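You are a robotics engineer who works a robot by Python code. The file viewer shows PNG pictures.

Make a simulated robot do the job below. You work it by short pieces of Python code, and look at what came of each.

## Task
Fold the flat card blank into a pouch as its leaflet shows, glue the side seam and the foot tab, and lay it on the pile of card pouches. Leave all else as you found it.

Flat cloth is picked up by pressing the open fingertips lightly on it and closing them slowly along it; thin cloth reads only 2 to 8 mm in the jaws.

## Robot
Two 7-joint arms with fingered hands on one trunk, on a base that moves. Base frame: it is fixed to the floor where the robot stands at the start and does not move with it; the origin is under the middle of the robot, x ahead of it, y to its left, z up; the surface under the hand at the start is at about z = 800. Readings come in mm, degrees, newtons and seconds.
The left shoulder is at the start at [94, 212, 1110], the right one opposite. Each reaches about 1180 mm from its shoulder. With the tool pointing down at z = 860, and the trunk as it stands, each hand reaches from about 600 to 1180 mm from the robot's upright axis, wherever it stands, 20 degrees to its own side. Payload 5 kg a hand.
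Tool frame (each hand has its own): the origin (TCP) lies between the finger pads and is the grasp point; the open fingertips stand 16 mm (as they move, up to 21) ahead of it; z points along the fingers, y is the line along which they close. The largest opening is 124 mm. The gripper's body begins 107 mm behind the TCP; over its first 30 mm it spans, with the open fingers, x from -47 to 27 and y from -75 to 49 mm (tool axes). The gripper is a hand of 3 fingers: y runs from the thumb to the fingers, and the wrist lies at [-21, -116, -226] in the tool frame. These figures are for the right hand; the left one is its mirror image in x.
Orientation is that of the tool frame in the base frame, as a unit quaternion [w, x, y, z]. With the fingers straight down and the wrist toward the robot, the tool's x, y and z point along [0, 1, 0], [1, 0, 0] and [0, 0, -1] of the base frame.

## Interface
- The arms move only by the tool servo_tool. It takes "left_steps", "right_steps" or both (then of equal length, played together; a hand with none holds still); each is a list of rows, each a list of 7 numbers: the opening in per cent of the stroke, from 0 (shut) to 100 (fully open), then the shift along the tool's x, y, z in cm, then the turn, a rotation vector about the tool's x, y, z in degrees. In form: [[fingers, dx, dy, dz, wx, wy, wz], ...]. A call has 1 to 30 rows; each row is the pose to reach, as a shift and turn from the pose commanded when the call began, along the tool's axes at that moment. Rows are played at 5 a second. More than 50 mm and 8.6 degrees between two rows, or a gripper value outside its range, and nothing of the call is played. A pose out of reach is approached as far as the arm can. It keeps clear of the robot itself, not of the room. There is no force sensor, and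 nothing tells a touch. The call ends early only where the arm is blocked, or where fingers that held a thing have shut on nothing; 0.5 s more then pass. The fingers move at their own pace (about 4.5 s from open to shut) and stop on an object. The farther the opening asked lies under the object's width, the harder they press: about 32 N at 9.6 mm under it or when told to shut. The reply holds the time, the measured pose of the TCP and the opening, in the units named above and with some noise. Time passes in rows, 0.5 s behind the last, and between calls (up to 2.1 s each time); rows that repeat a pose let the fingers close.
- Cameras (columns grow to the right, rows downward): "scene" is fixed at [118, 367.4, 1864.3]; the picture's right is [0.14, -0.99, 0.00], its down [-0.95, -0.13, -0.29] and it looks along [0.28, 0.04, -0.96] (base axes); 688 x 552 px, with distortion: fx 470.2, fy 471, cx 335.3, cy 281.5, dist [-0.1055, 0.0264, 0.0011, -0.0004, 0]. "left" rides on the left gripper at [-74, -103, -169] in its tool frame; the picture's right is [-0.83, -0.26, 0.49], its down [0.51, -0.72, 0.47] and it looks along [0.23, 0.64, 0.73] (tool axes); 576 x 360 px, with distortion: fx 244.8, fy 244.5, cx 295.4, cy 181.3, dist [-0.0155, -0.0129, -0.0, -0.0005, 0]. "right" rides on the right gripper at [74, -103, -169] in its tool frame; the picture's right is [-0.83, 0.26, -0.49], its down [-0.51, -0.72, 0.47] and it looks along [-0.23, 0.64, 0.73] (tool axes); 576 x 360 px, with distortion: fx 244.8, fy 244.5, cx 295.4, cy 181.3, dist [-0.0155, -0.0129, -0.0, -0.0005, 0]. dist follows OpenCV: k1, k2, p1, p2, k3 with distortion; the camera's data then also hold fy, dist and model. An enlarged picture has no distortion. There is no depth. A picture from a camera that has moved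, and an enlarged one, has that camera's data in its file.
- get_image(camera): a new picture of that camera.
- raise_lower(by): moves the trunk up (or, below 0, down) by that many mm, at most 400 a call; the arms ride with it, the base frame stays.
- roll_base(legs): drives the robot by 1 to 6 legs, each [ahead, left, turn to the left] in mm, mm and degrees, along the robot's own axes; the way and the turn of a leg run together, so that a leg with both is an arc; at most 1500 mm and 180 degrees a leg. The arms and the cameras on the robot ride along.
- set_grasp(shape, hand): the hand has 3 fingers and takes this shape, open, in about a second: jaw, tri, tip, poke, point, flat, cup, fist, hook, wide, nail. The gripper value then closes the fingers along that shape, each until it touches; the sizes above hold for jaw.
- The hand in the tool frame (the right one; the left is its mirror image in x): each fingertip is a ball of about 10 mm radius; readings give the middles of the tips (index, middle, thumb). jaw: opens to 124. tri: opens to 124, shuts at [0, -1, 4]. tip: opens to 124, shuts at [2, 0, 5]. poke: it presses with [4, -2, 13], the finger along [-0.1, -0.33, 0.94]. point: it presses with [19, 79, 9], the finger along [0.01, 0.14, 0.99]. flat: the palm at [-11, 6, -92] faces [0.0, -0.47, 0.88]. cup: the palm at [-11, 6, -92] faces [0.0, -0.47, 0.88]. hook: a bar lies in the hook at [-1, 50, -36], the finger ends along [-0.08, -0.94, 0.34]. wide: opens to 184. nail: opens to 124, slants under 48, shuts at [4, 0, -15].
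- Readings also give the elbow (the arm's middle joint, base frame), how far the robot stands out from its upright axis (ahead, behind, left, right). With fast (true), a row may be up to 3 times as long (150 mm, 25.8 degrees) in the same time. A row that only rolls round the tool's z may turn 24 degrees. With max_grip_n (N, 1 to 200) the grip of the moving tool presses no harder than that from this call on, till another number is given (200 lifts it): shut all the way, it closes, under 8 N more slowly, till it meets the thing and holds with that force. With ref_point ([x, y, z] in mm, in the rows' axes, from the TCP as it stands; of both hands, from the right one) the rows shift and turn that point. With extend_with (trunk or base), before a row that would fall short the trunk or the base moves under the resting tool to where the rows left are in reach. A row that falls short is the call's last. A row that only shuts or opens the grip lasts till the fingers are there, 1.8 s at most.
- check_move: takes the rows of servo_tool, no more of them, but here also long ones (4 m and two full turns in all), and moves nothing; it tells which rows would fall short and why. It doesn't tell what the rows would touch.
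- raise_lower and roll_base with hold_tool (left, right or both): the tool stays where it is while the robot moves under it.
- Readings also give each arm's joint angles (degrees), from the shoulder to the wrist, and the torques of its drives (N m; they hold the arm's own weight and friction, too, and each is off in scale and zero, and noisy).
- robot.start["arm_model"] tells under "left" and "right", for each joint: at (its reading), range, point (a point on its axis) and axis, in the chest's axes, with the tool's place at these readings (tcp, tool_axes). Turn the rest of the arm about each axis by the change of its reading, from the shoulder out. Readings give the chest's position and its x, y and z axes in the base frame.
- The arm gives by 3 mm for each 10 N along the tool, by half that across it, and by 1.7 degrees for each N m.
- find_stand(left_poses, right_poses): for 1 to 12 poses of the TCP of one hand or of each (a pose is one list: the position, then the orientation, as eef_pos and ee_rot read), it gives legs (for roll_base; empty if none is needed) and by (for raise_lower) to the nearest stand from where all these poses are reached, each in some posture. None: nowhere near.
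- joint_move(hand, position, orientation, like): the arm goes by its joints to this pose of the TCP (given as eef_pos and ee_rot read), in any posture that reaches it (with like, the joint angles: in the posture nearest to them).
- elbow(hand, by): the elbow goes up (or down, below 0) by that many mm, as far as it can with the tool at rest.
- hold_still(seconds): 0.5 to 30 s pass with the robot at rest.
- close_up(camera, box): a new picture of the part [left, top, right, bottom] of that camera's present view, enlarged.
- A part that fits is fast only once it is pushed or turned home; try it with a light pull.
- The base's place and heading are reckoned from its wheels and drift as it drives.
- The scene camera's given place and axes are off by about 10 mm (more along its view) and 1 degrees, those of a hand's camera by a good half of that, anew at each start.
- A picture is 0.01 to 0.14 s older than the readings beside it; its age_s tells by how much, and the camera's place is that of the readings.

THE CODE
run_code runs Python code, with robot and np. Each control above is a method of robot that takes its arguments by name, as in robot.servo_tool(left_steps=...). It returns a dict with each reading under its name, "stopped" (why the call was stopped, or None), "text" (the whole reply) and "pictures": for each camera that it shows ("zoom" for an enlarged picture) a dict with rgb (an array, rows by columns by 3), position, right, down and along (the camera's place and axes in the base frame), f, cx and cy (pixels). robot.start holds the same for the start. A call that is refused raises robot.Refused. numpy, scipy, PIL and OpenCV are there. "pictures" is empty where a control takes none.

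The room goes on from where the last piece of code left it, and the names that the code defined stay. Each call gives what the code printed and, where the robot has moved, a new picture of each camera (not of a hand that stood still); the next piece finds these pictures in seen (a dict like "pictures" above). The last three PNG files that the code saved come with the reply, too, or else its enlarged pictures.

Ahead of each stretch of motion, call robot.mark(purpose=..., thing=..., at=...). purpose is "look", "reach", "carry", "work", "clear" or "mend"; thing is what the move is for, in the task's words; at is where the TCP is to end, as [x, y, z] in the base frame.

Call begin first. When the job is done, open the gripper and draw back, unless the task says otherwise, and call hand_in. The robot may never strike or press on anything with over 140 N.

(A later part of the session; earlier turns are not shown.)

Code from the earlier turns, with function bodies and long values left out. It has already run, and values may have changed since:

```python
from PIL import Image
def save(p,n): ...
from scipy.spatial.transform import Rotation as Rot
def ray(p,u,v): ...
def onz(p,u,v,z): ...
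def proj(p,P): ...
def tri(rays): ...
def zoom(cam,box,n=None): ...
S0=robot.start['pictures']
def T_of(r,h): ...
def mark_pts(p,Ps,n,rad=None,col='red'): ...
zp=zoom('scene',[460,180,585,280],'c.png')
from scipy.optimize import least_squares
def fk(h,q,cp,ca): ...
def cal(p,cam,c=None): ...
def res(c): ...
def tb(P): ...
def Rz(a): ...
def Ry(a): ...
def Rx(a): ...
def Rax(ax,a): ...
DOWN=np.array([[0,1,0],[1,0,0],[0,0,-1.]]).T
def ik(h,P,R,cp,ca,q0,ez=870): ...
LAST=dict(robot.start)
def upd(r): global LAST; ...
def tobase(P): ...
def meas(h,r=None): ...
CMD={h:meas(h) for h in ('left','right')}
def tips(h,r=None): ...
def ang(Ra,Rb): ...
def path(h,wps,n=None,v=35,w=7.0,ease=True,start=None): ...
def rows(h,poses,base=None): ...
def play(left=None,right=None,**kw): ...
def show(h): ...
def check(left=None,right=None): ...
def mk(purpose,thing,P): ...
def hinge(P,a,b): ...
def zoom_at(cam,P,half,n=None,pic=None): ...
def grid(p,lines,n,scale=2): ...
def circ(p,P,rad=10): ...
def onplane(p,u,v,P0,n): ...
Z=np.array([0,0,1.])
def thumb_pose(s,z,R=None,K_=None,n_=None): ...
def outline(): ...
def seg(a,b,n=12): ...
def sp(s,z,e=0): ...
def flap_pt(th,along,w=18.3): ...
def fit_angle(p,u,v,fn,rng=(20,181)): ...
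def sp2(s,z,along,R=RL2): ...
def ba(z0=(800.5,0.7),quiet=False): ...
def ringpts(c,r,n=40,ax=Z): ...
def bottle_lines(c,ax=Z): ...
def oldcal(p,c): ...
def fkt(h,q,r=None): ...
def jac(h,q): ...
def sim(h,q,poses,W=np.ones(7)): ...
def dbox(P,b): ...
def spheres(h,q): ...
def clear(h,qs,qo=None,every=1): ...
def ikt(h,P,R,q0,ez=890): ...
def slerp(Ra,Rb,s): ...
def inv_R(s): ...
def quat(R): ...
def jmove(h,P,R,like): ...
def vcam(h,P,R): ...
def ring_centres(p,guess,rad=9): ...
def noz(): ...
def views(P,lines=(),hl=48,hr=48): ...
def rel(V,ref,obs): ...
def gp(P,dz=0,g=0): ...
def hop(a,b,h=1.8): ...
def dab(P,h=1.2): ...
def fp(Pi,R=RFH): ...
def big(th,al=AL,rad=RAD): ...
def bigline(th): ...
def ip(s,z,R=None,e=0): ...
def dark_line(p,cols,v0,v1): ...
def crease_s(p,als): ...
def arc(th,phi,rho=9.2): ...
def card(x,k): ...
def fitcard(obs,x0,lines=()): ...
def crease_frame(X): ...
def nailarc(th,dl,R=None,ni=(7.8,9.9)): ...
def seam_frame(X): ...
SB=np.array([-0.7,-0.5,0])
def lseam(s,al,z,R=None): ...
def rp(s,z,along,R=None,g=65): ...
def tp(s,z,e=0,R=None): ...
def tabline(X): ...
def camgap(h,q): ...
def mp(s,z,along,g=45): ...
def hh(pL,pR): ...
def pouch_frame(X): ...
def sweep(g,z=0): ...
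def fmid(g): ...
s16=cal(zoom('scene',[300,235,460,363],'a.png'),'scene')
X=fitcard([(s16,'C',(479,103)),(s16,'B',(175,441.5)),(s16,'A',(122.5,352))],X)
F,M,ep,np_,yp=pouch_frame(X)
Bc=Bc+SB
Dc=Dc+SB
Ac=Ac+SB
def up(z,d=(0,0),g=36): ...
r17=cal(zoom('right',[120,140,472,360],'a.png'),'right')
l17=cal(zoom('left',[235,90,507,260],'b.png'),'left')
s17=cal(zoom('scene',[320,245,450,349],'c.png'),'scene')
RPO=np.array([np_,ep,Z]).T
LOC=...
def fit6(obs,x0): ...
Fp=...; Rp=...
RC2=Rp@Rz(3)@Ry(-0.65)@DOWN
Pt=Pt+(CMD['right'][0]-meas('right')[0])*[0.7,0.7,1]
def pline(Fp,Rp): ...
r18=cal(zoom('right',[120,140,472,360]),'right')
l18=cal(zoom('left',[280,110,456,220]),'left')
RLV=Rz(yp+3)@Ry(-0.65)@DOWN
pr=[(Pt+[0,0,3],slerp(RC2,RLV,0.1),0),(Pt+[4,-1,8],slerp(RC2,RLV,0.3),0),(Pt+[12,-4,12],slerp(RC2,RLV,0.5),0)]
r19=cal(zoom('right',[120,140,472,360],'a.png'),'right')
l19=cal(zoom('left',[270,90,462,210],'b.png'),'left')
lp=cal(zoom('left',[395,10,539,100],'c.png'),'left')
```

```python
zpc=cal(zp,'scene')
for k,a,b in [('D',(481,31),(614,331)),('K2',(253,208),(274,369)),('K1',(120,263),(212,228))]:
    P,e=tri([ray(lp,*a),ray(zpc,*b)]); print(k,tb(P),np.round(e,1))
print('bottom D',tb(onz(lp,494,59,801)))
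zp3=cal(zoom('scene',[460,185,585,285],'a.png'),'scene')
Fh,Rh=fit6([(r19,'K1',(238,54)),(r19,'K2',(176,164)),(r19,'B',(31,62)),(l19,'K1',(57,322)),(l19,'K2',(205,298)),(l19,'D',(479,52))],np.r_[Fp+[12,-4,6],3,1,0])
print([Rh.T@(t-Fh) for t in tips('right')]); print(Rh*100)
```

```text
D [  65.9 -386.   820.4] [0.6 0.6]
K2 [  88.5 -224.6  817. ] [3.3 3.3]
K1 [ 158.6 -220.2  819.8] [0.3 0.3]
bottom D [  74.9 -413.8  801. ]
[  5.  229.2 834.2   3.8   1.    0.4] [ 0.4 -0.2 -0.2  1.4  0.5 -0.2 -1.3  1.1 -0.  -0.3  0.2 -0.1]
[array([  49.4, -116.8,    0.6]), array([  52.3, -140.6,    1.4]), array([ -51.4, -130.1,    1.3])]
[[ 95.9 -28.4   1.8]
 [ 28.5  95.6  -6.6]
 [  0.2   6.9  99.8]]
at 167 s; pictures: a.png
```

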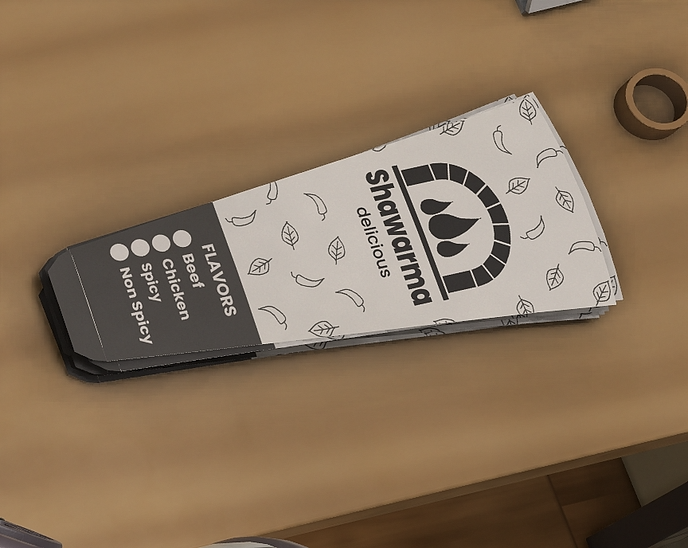

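```python
PC_=[tb(onz(zp3,*uv,819.5))+SB for uv in [(67,247),(105,361),(532,92),(614,304)]]; print(PC_)
Ft=(PC_[0]+PC_[1])/2; Mt=(PC_[2]+PC_[3])/2; e=Ft-Mt; print(np.linalg.norm(e)); e/=np.linalg.norm(e); Rt=np.array([[e[1],-e[0],0],e,Z]).T; print(Ft,np.degrees(np.arctan2(Rt[1,0],Rt[0,0])))
Ph,Rr=meas('right'); Trel=Rh.T@(Ph-Fh); Rrel=Rz(2.6)@Ry(-0.65)@DOWN; print(Trel,ang(Rh.T@Rr,Rrel))
Mid=(Ft+Mt)/2; Ft=Mid+e*122.4
def place(h,d=(0,0)): return (Ft+Rt@Trel+[d[0],d[1],h],Rt@Rrel,0)
pr=path('right',[([75,55,846],slerp(RLV,Rt@Rrel,0.15),0),([118,-190,852],slerp(RLV,Rt@Rrel,0.85),0),place(22,(0,6)),place(13)],v=30)
pl=path('left',[(CMD['left'][0]+[-14,18,2],None,36),(CMD['left'][0]+[-35,85,45],None,80)],n=10)
clear('right',sim('right',LAST['right_joint angles'],pr),every=4); print([p[0].round() for p in pr[:3]],[p[0].round() for p in pl[:4]])
mk('carry','pouch',place(6)[0])
r=play(pl,pr)
r20=cal(zoom('right',[120,140,472,360],'a.png'),'right')
l20=zoom_at('left',Mid+Z*5,64,'b.png')
s20=cal(zoom('scene',[460,185,585,285],'c.png'),'scene')
```

```text
[array([ 151.8, -146.6,  819.5]), array([  93.5, -146.1,  819.5]), array([ 177.5, -388.8,  819.5]), array([  66.4, -386.6,  819.5])]
241.3143291887624
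[ 122.7 -146.4  819.5] -0.16408794402573526
[   3.1 -127.2    5.5] 0.7668896924260232
0 [ 93.  30. -56. 108.  42. -84.  44.] elb [-252. -331.  898.] 70 knuck-table | 64 palm2-knuck
4 [ 94.  37. -53. 106.  44. -83.  40.] elb [-274. -383.  920.] 84 knuck-table | 159 cam-knuck
8 [ 92.  45. -49. 104.  48. -80.  37.] elb [-316. -440.  935.] 66 knuck-pile | 244 cam-knuck
12 [ 90.  53. -45.  99.  52. -75.  32.] elb [-358. -485.  952.] 64 knuck-pile | 344 cam-knuck
14 [ 88.  55. -45.  97.  53. -73.  30.] elb [-373. -496.  953.] 52 knuck-pile | 371 cam-knuck
[array([ 52.,  96., 835.]), array([ 67.,  72., 843.]), array([ 77.,  47., 846.])] [array([  1., 215., 823.]), array([ -6., 230., 827.]), array([-11., 243., 830.]), array([-14., 254., 835.])]
left t 170.6 P [-22.2 285.  868.4] err [ 0.7 -1.4  1.3] rot err 0.2 gap 100.7 tips [[0.0, 59.0, 5.2], [13.4, -3.8, -56.2], [-0.1, -59.9, 4.5]] 
   q [48.6, 53.2, -15.3, 129.2, 46.3, -42.3, 15.0] tq [21.84, 19.7, 13.96, 10.34, -0.05, 1.74, 0.25] elbow [-525.2  679.6  836. ]
right t 170.6 P [ 124.2 -271.1  838.6] err [-1.2  0.7  0.6] rot err 0.1 gap 84.4 tips [[9.0, 45.7, 4.7], [-15.6, 47.3, 4.2], [-0.2, -54.6, 3.9]] 
   q [88.0, 54.5, -44.2, 97.6, 52.3, -73.2, 29.9] tq [37.91, 10.89, 20.86, 8.97, -0.57, 1.01, 0.08] elbow [-370.3 -498.2  952.2]
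at 171 s; pictures: scene, right, left, a.png, b.png, c.png
```

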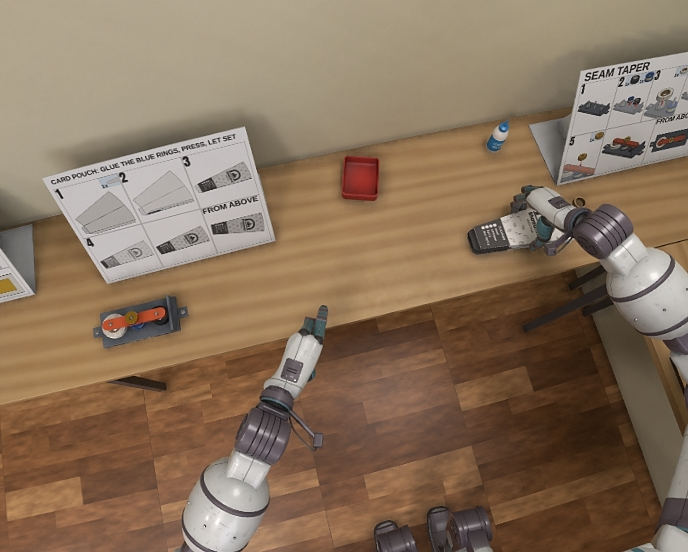

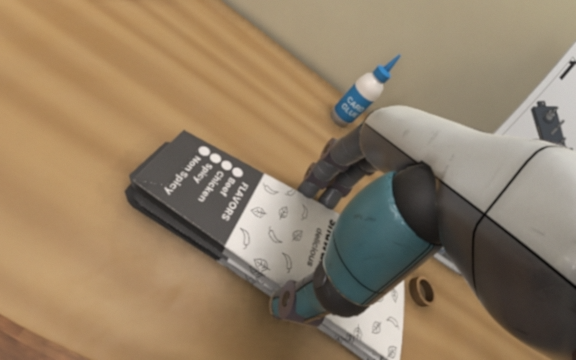

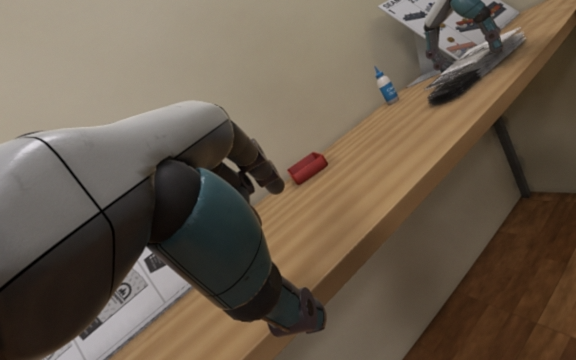

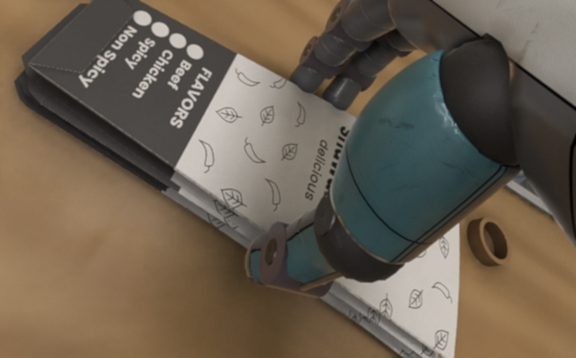

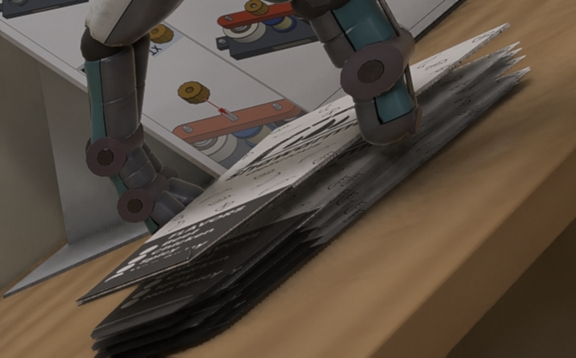

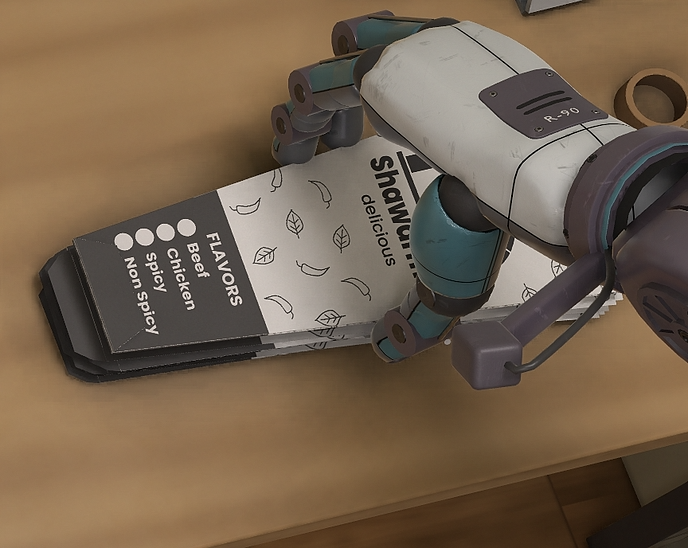

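```python
for k,uv,uv0 in [('K1',(217,189),(213,201)),('K2',(269,335),(273,343))]: print(k,tb(onz(s20,*uv,834.3))-tb(onz(zp3,*uv0,819.5)))
Pd,Rd,_=place(6.2)
r=play(right=[place(9),place(6.2),(Pd,Rd,0),(Pd,Rd,80),(Pd,Rd,80)])
r20=cal(zoom('right',[120,140,472,360],'a.png'),'right')
l20=zoom_at('left',Mid+Z*5,64,'b.png')
```

```text
K1 [ 0.3  3.4 14.8]
K2 [ 0.1  7.7 14.8]
right t 172.6 P [ 124.  -272.3  831.9] err [-1.5 -0.4  0.7] rot err 0.2 gap 102.7 tips [[9.5, 58.9, 5.7], [-16.1, 58.7, 5.1], [0.5, -60.8, 3.9]] 
   q [88.0, 54.8, -45.1, 97.6, 52.2, -72.2, 30.3] tq [36.25, 9.77, 21.65, 6.56, -0.63, 1.08, 0.29] elbow [-371.9 -500.   951.8]
at 173 s; pictures: scene, right, a.png, b.png
```

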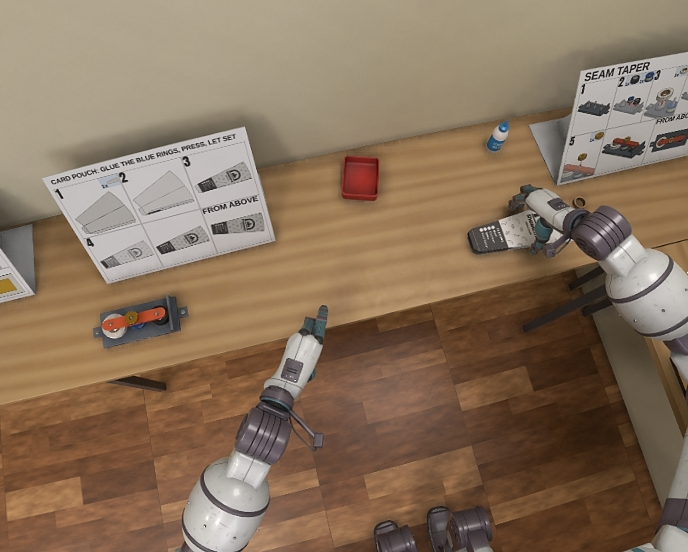

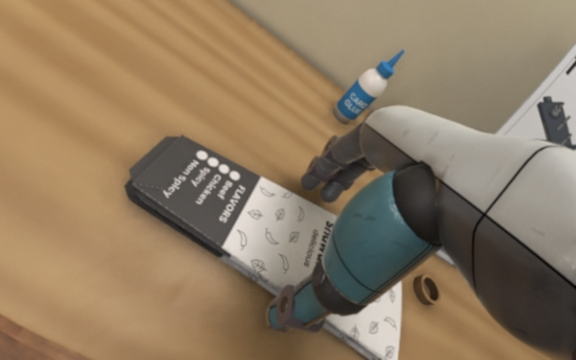

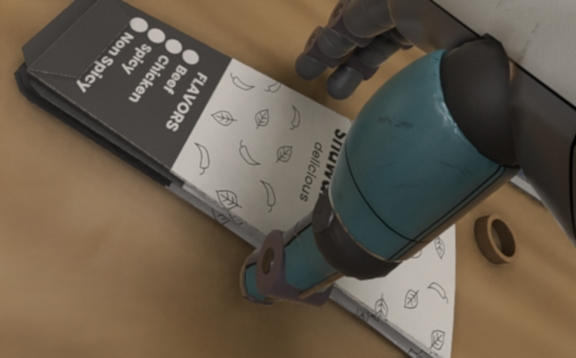

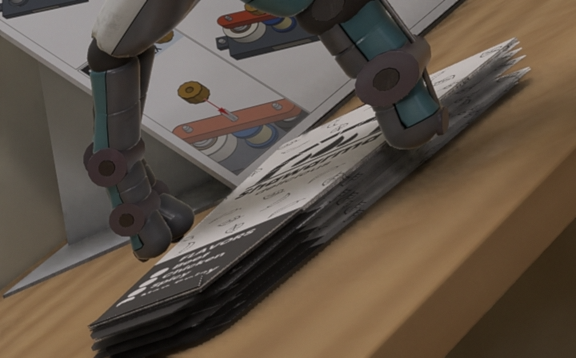

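```python
Pend=np.array([5,-215,935.])
pr=path('right',[(Pd+[0,0,35],None,88),(Pend,None,100)])
clear('right',sim('right',LAST['right_joint angles'],pr),every=3)
mk('clear','pouch',Pend)
r=play(right=pr,max_grip_n=200)
z=zoom('scene',[460,185,595,293],'a.png')
z=zoom_at('left',Mid+Z*2,56,'b.png')
a=S0['scene']['rgb'].astype(float); b=robot.get_image(camera='scene')['pictures']['scene']['rgb'].astype(float)
Image.fromarray(np.clip(np.abs(a-b)*3,0,255).astype(np.uint8)).save('c.png')
```

```text
0 [ 89.  55. -45.  98.  53. -73.  30.] elb [-371. -499.  956.] 58 knuck-pile | 446 cam-knuck
3 [ 92.  57. -43. 103.  55. -79.  33.] elb [-372. -507.  977.] 96 elbow-box | 444 cam-knuck
6 [ 91.  61. -41. 119.  57. -86.  43.] elb [-403. -530.  991.] 109 elbow-box | 421 cam-knuck
right t 174.5 P [   6.1 -213.6  935.4] err [1.1 1.4 0.4] rot err 0.4 gap 118.2 tips [[8.9, 70.0, 4.3], [-16.0, 70.9, 5.4], [0.2, -73.7, 1.7]] 
   q [90.4, 61.1, -41.0, 119.1, 56.8, -86.0, 42.9] tq [32.21, 10.54, 20.86, 5.08, -0.86, 0.82, 0.19] elbow [-403.2 -527.3  988.8]
at 174 s; pictures: scene, right, a.png, b.png, c.png
```

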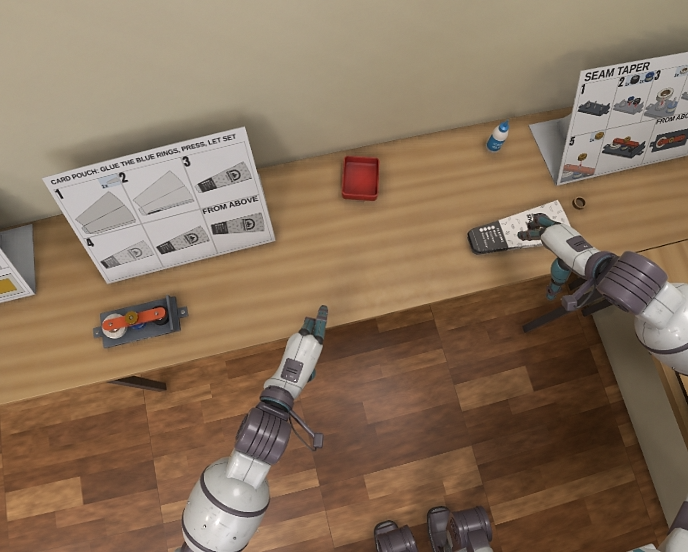

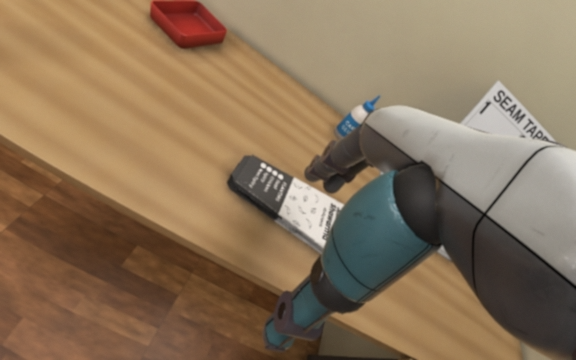

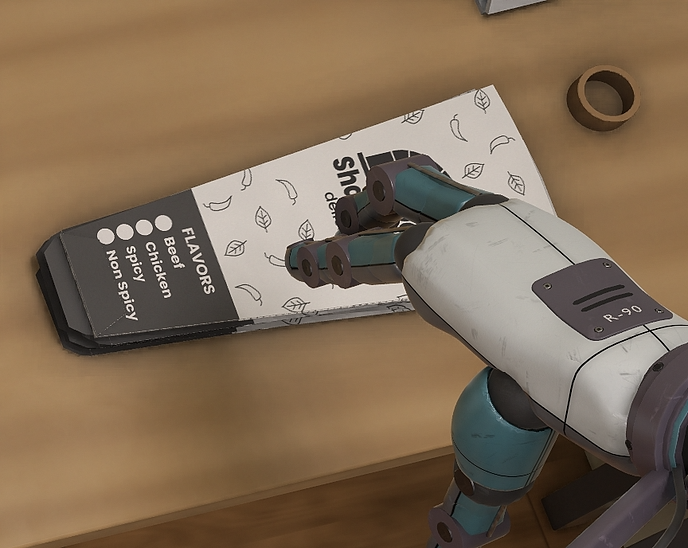

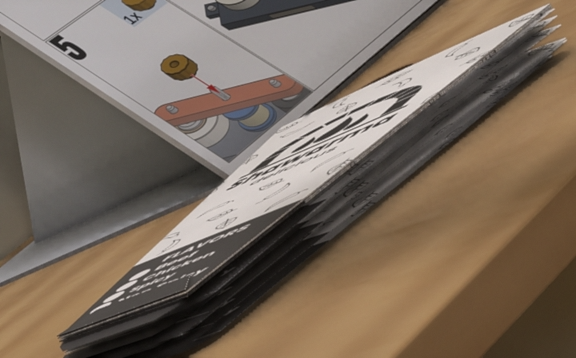

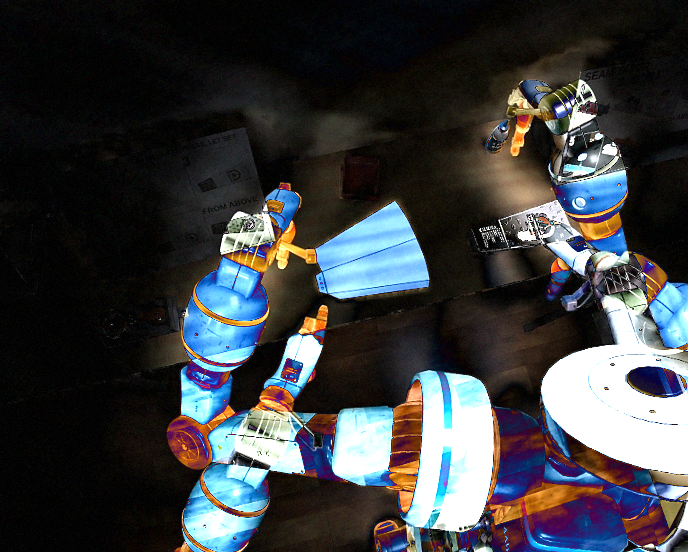

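```python
r=upd(robot.hold_still(seconds=30)); r=upd(robot.hold_still(seconds=30))
z=zoom('right',[215,145,375,245],'a.png')
z=zoom_at('left',Mid+Z*2,56,'b.png')
z=zoom('scene',[280,110,560,334],'c.png')
```

```text
at 234 s; pictures: scene, a.png, b.png, c.png
```

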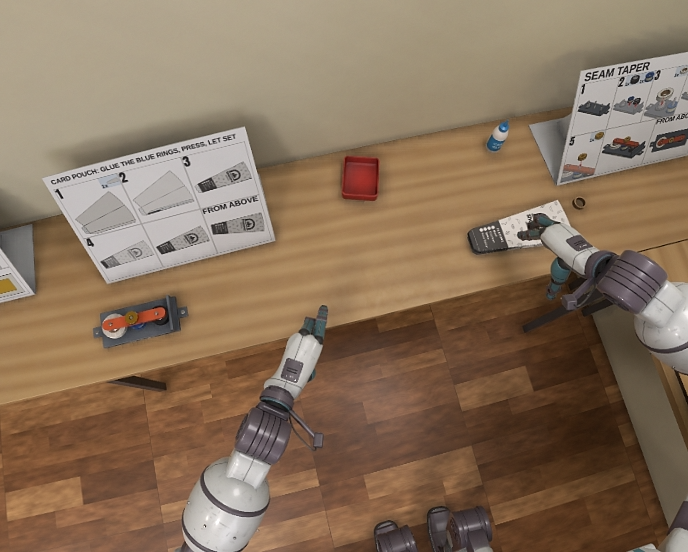

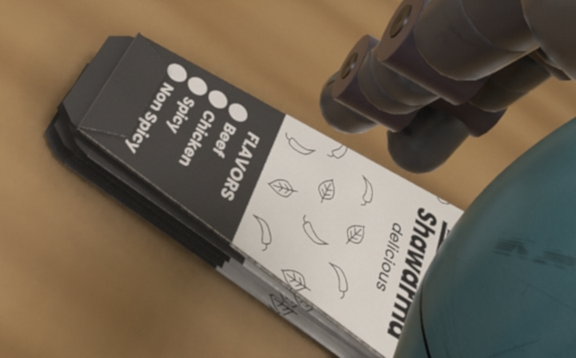

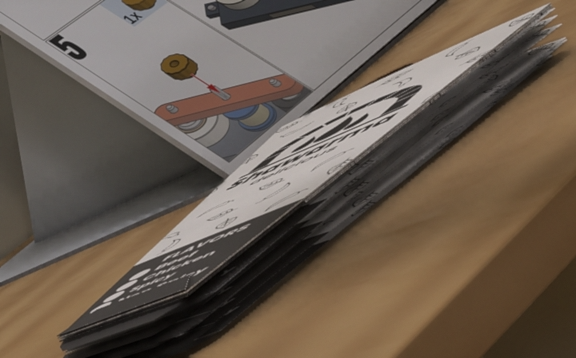

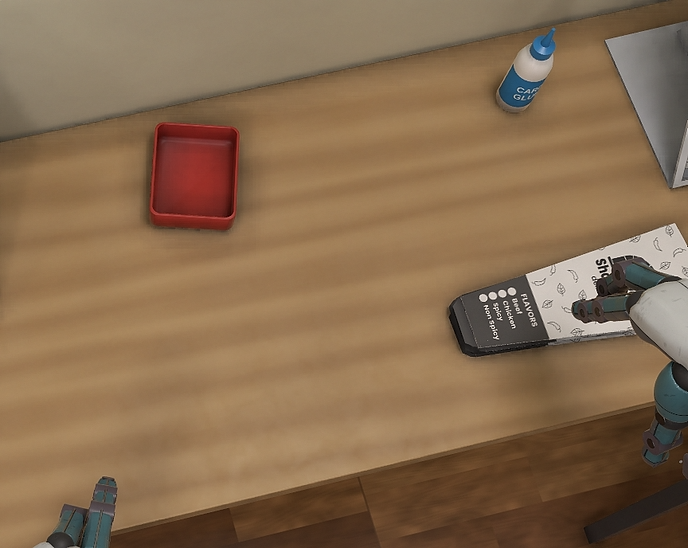

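Request:
hand_in()

```text
Handed in.
```

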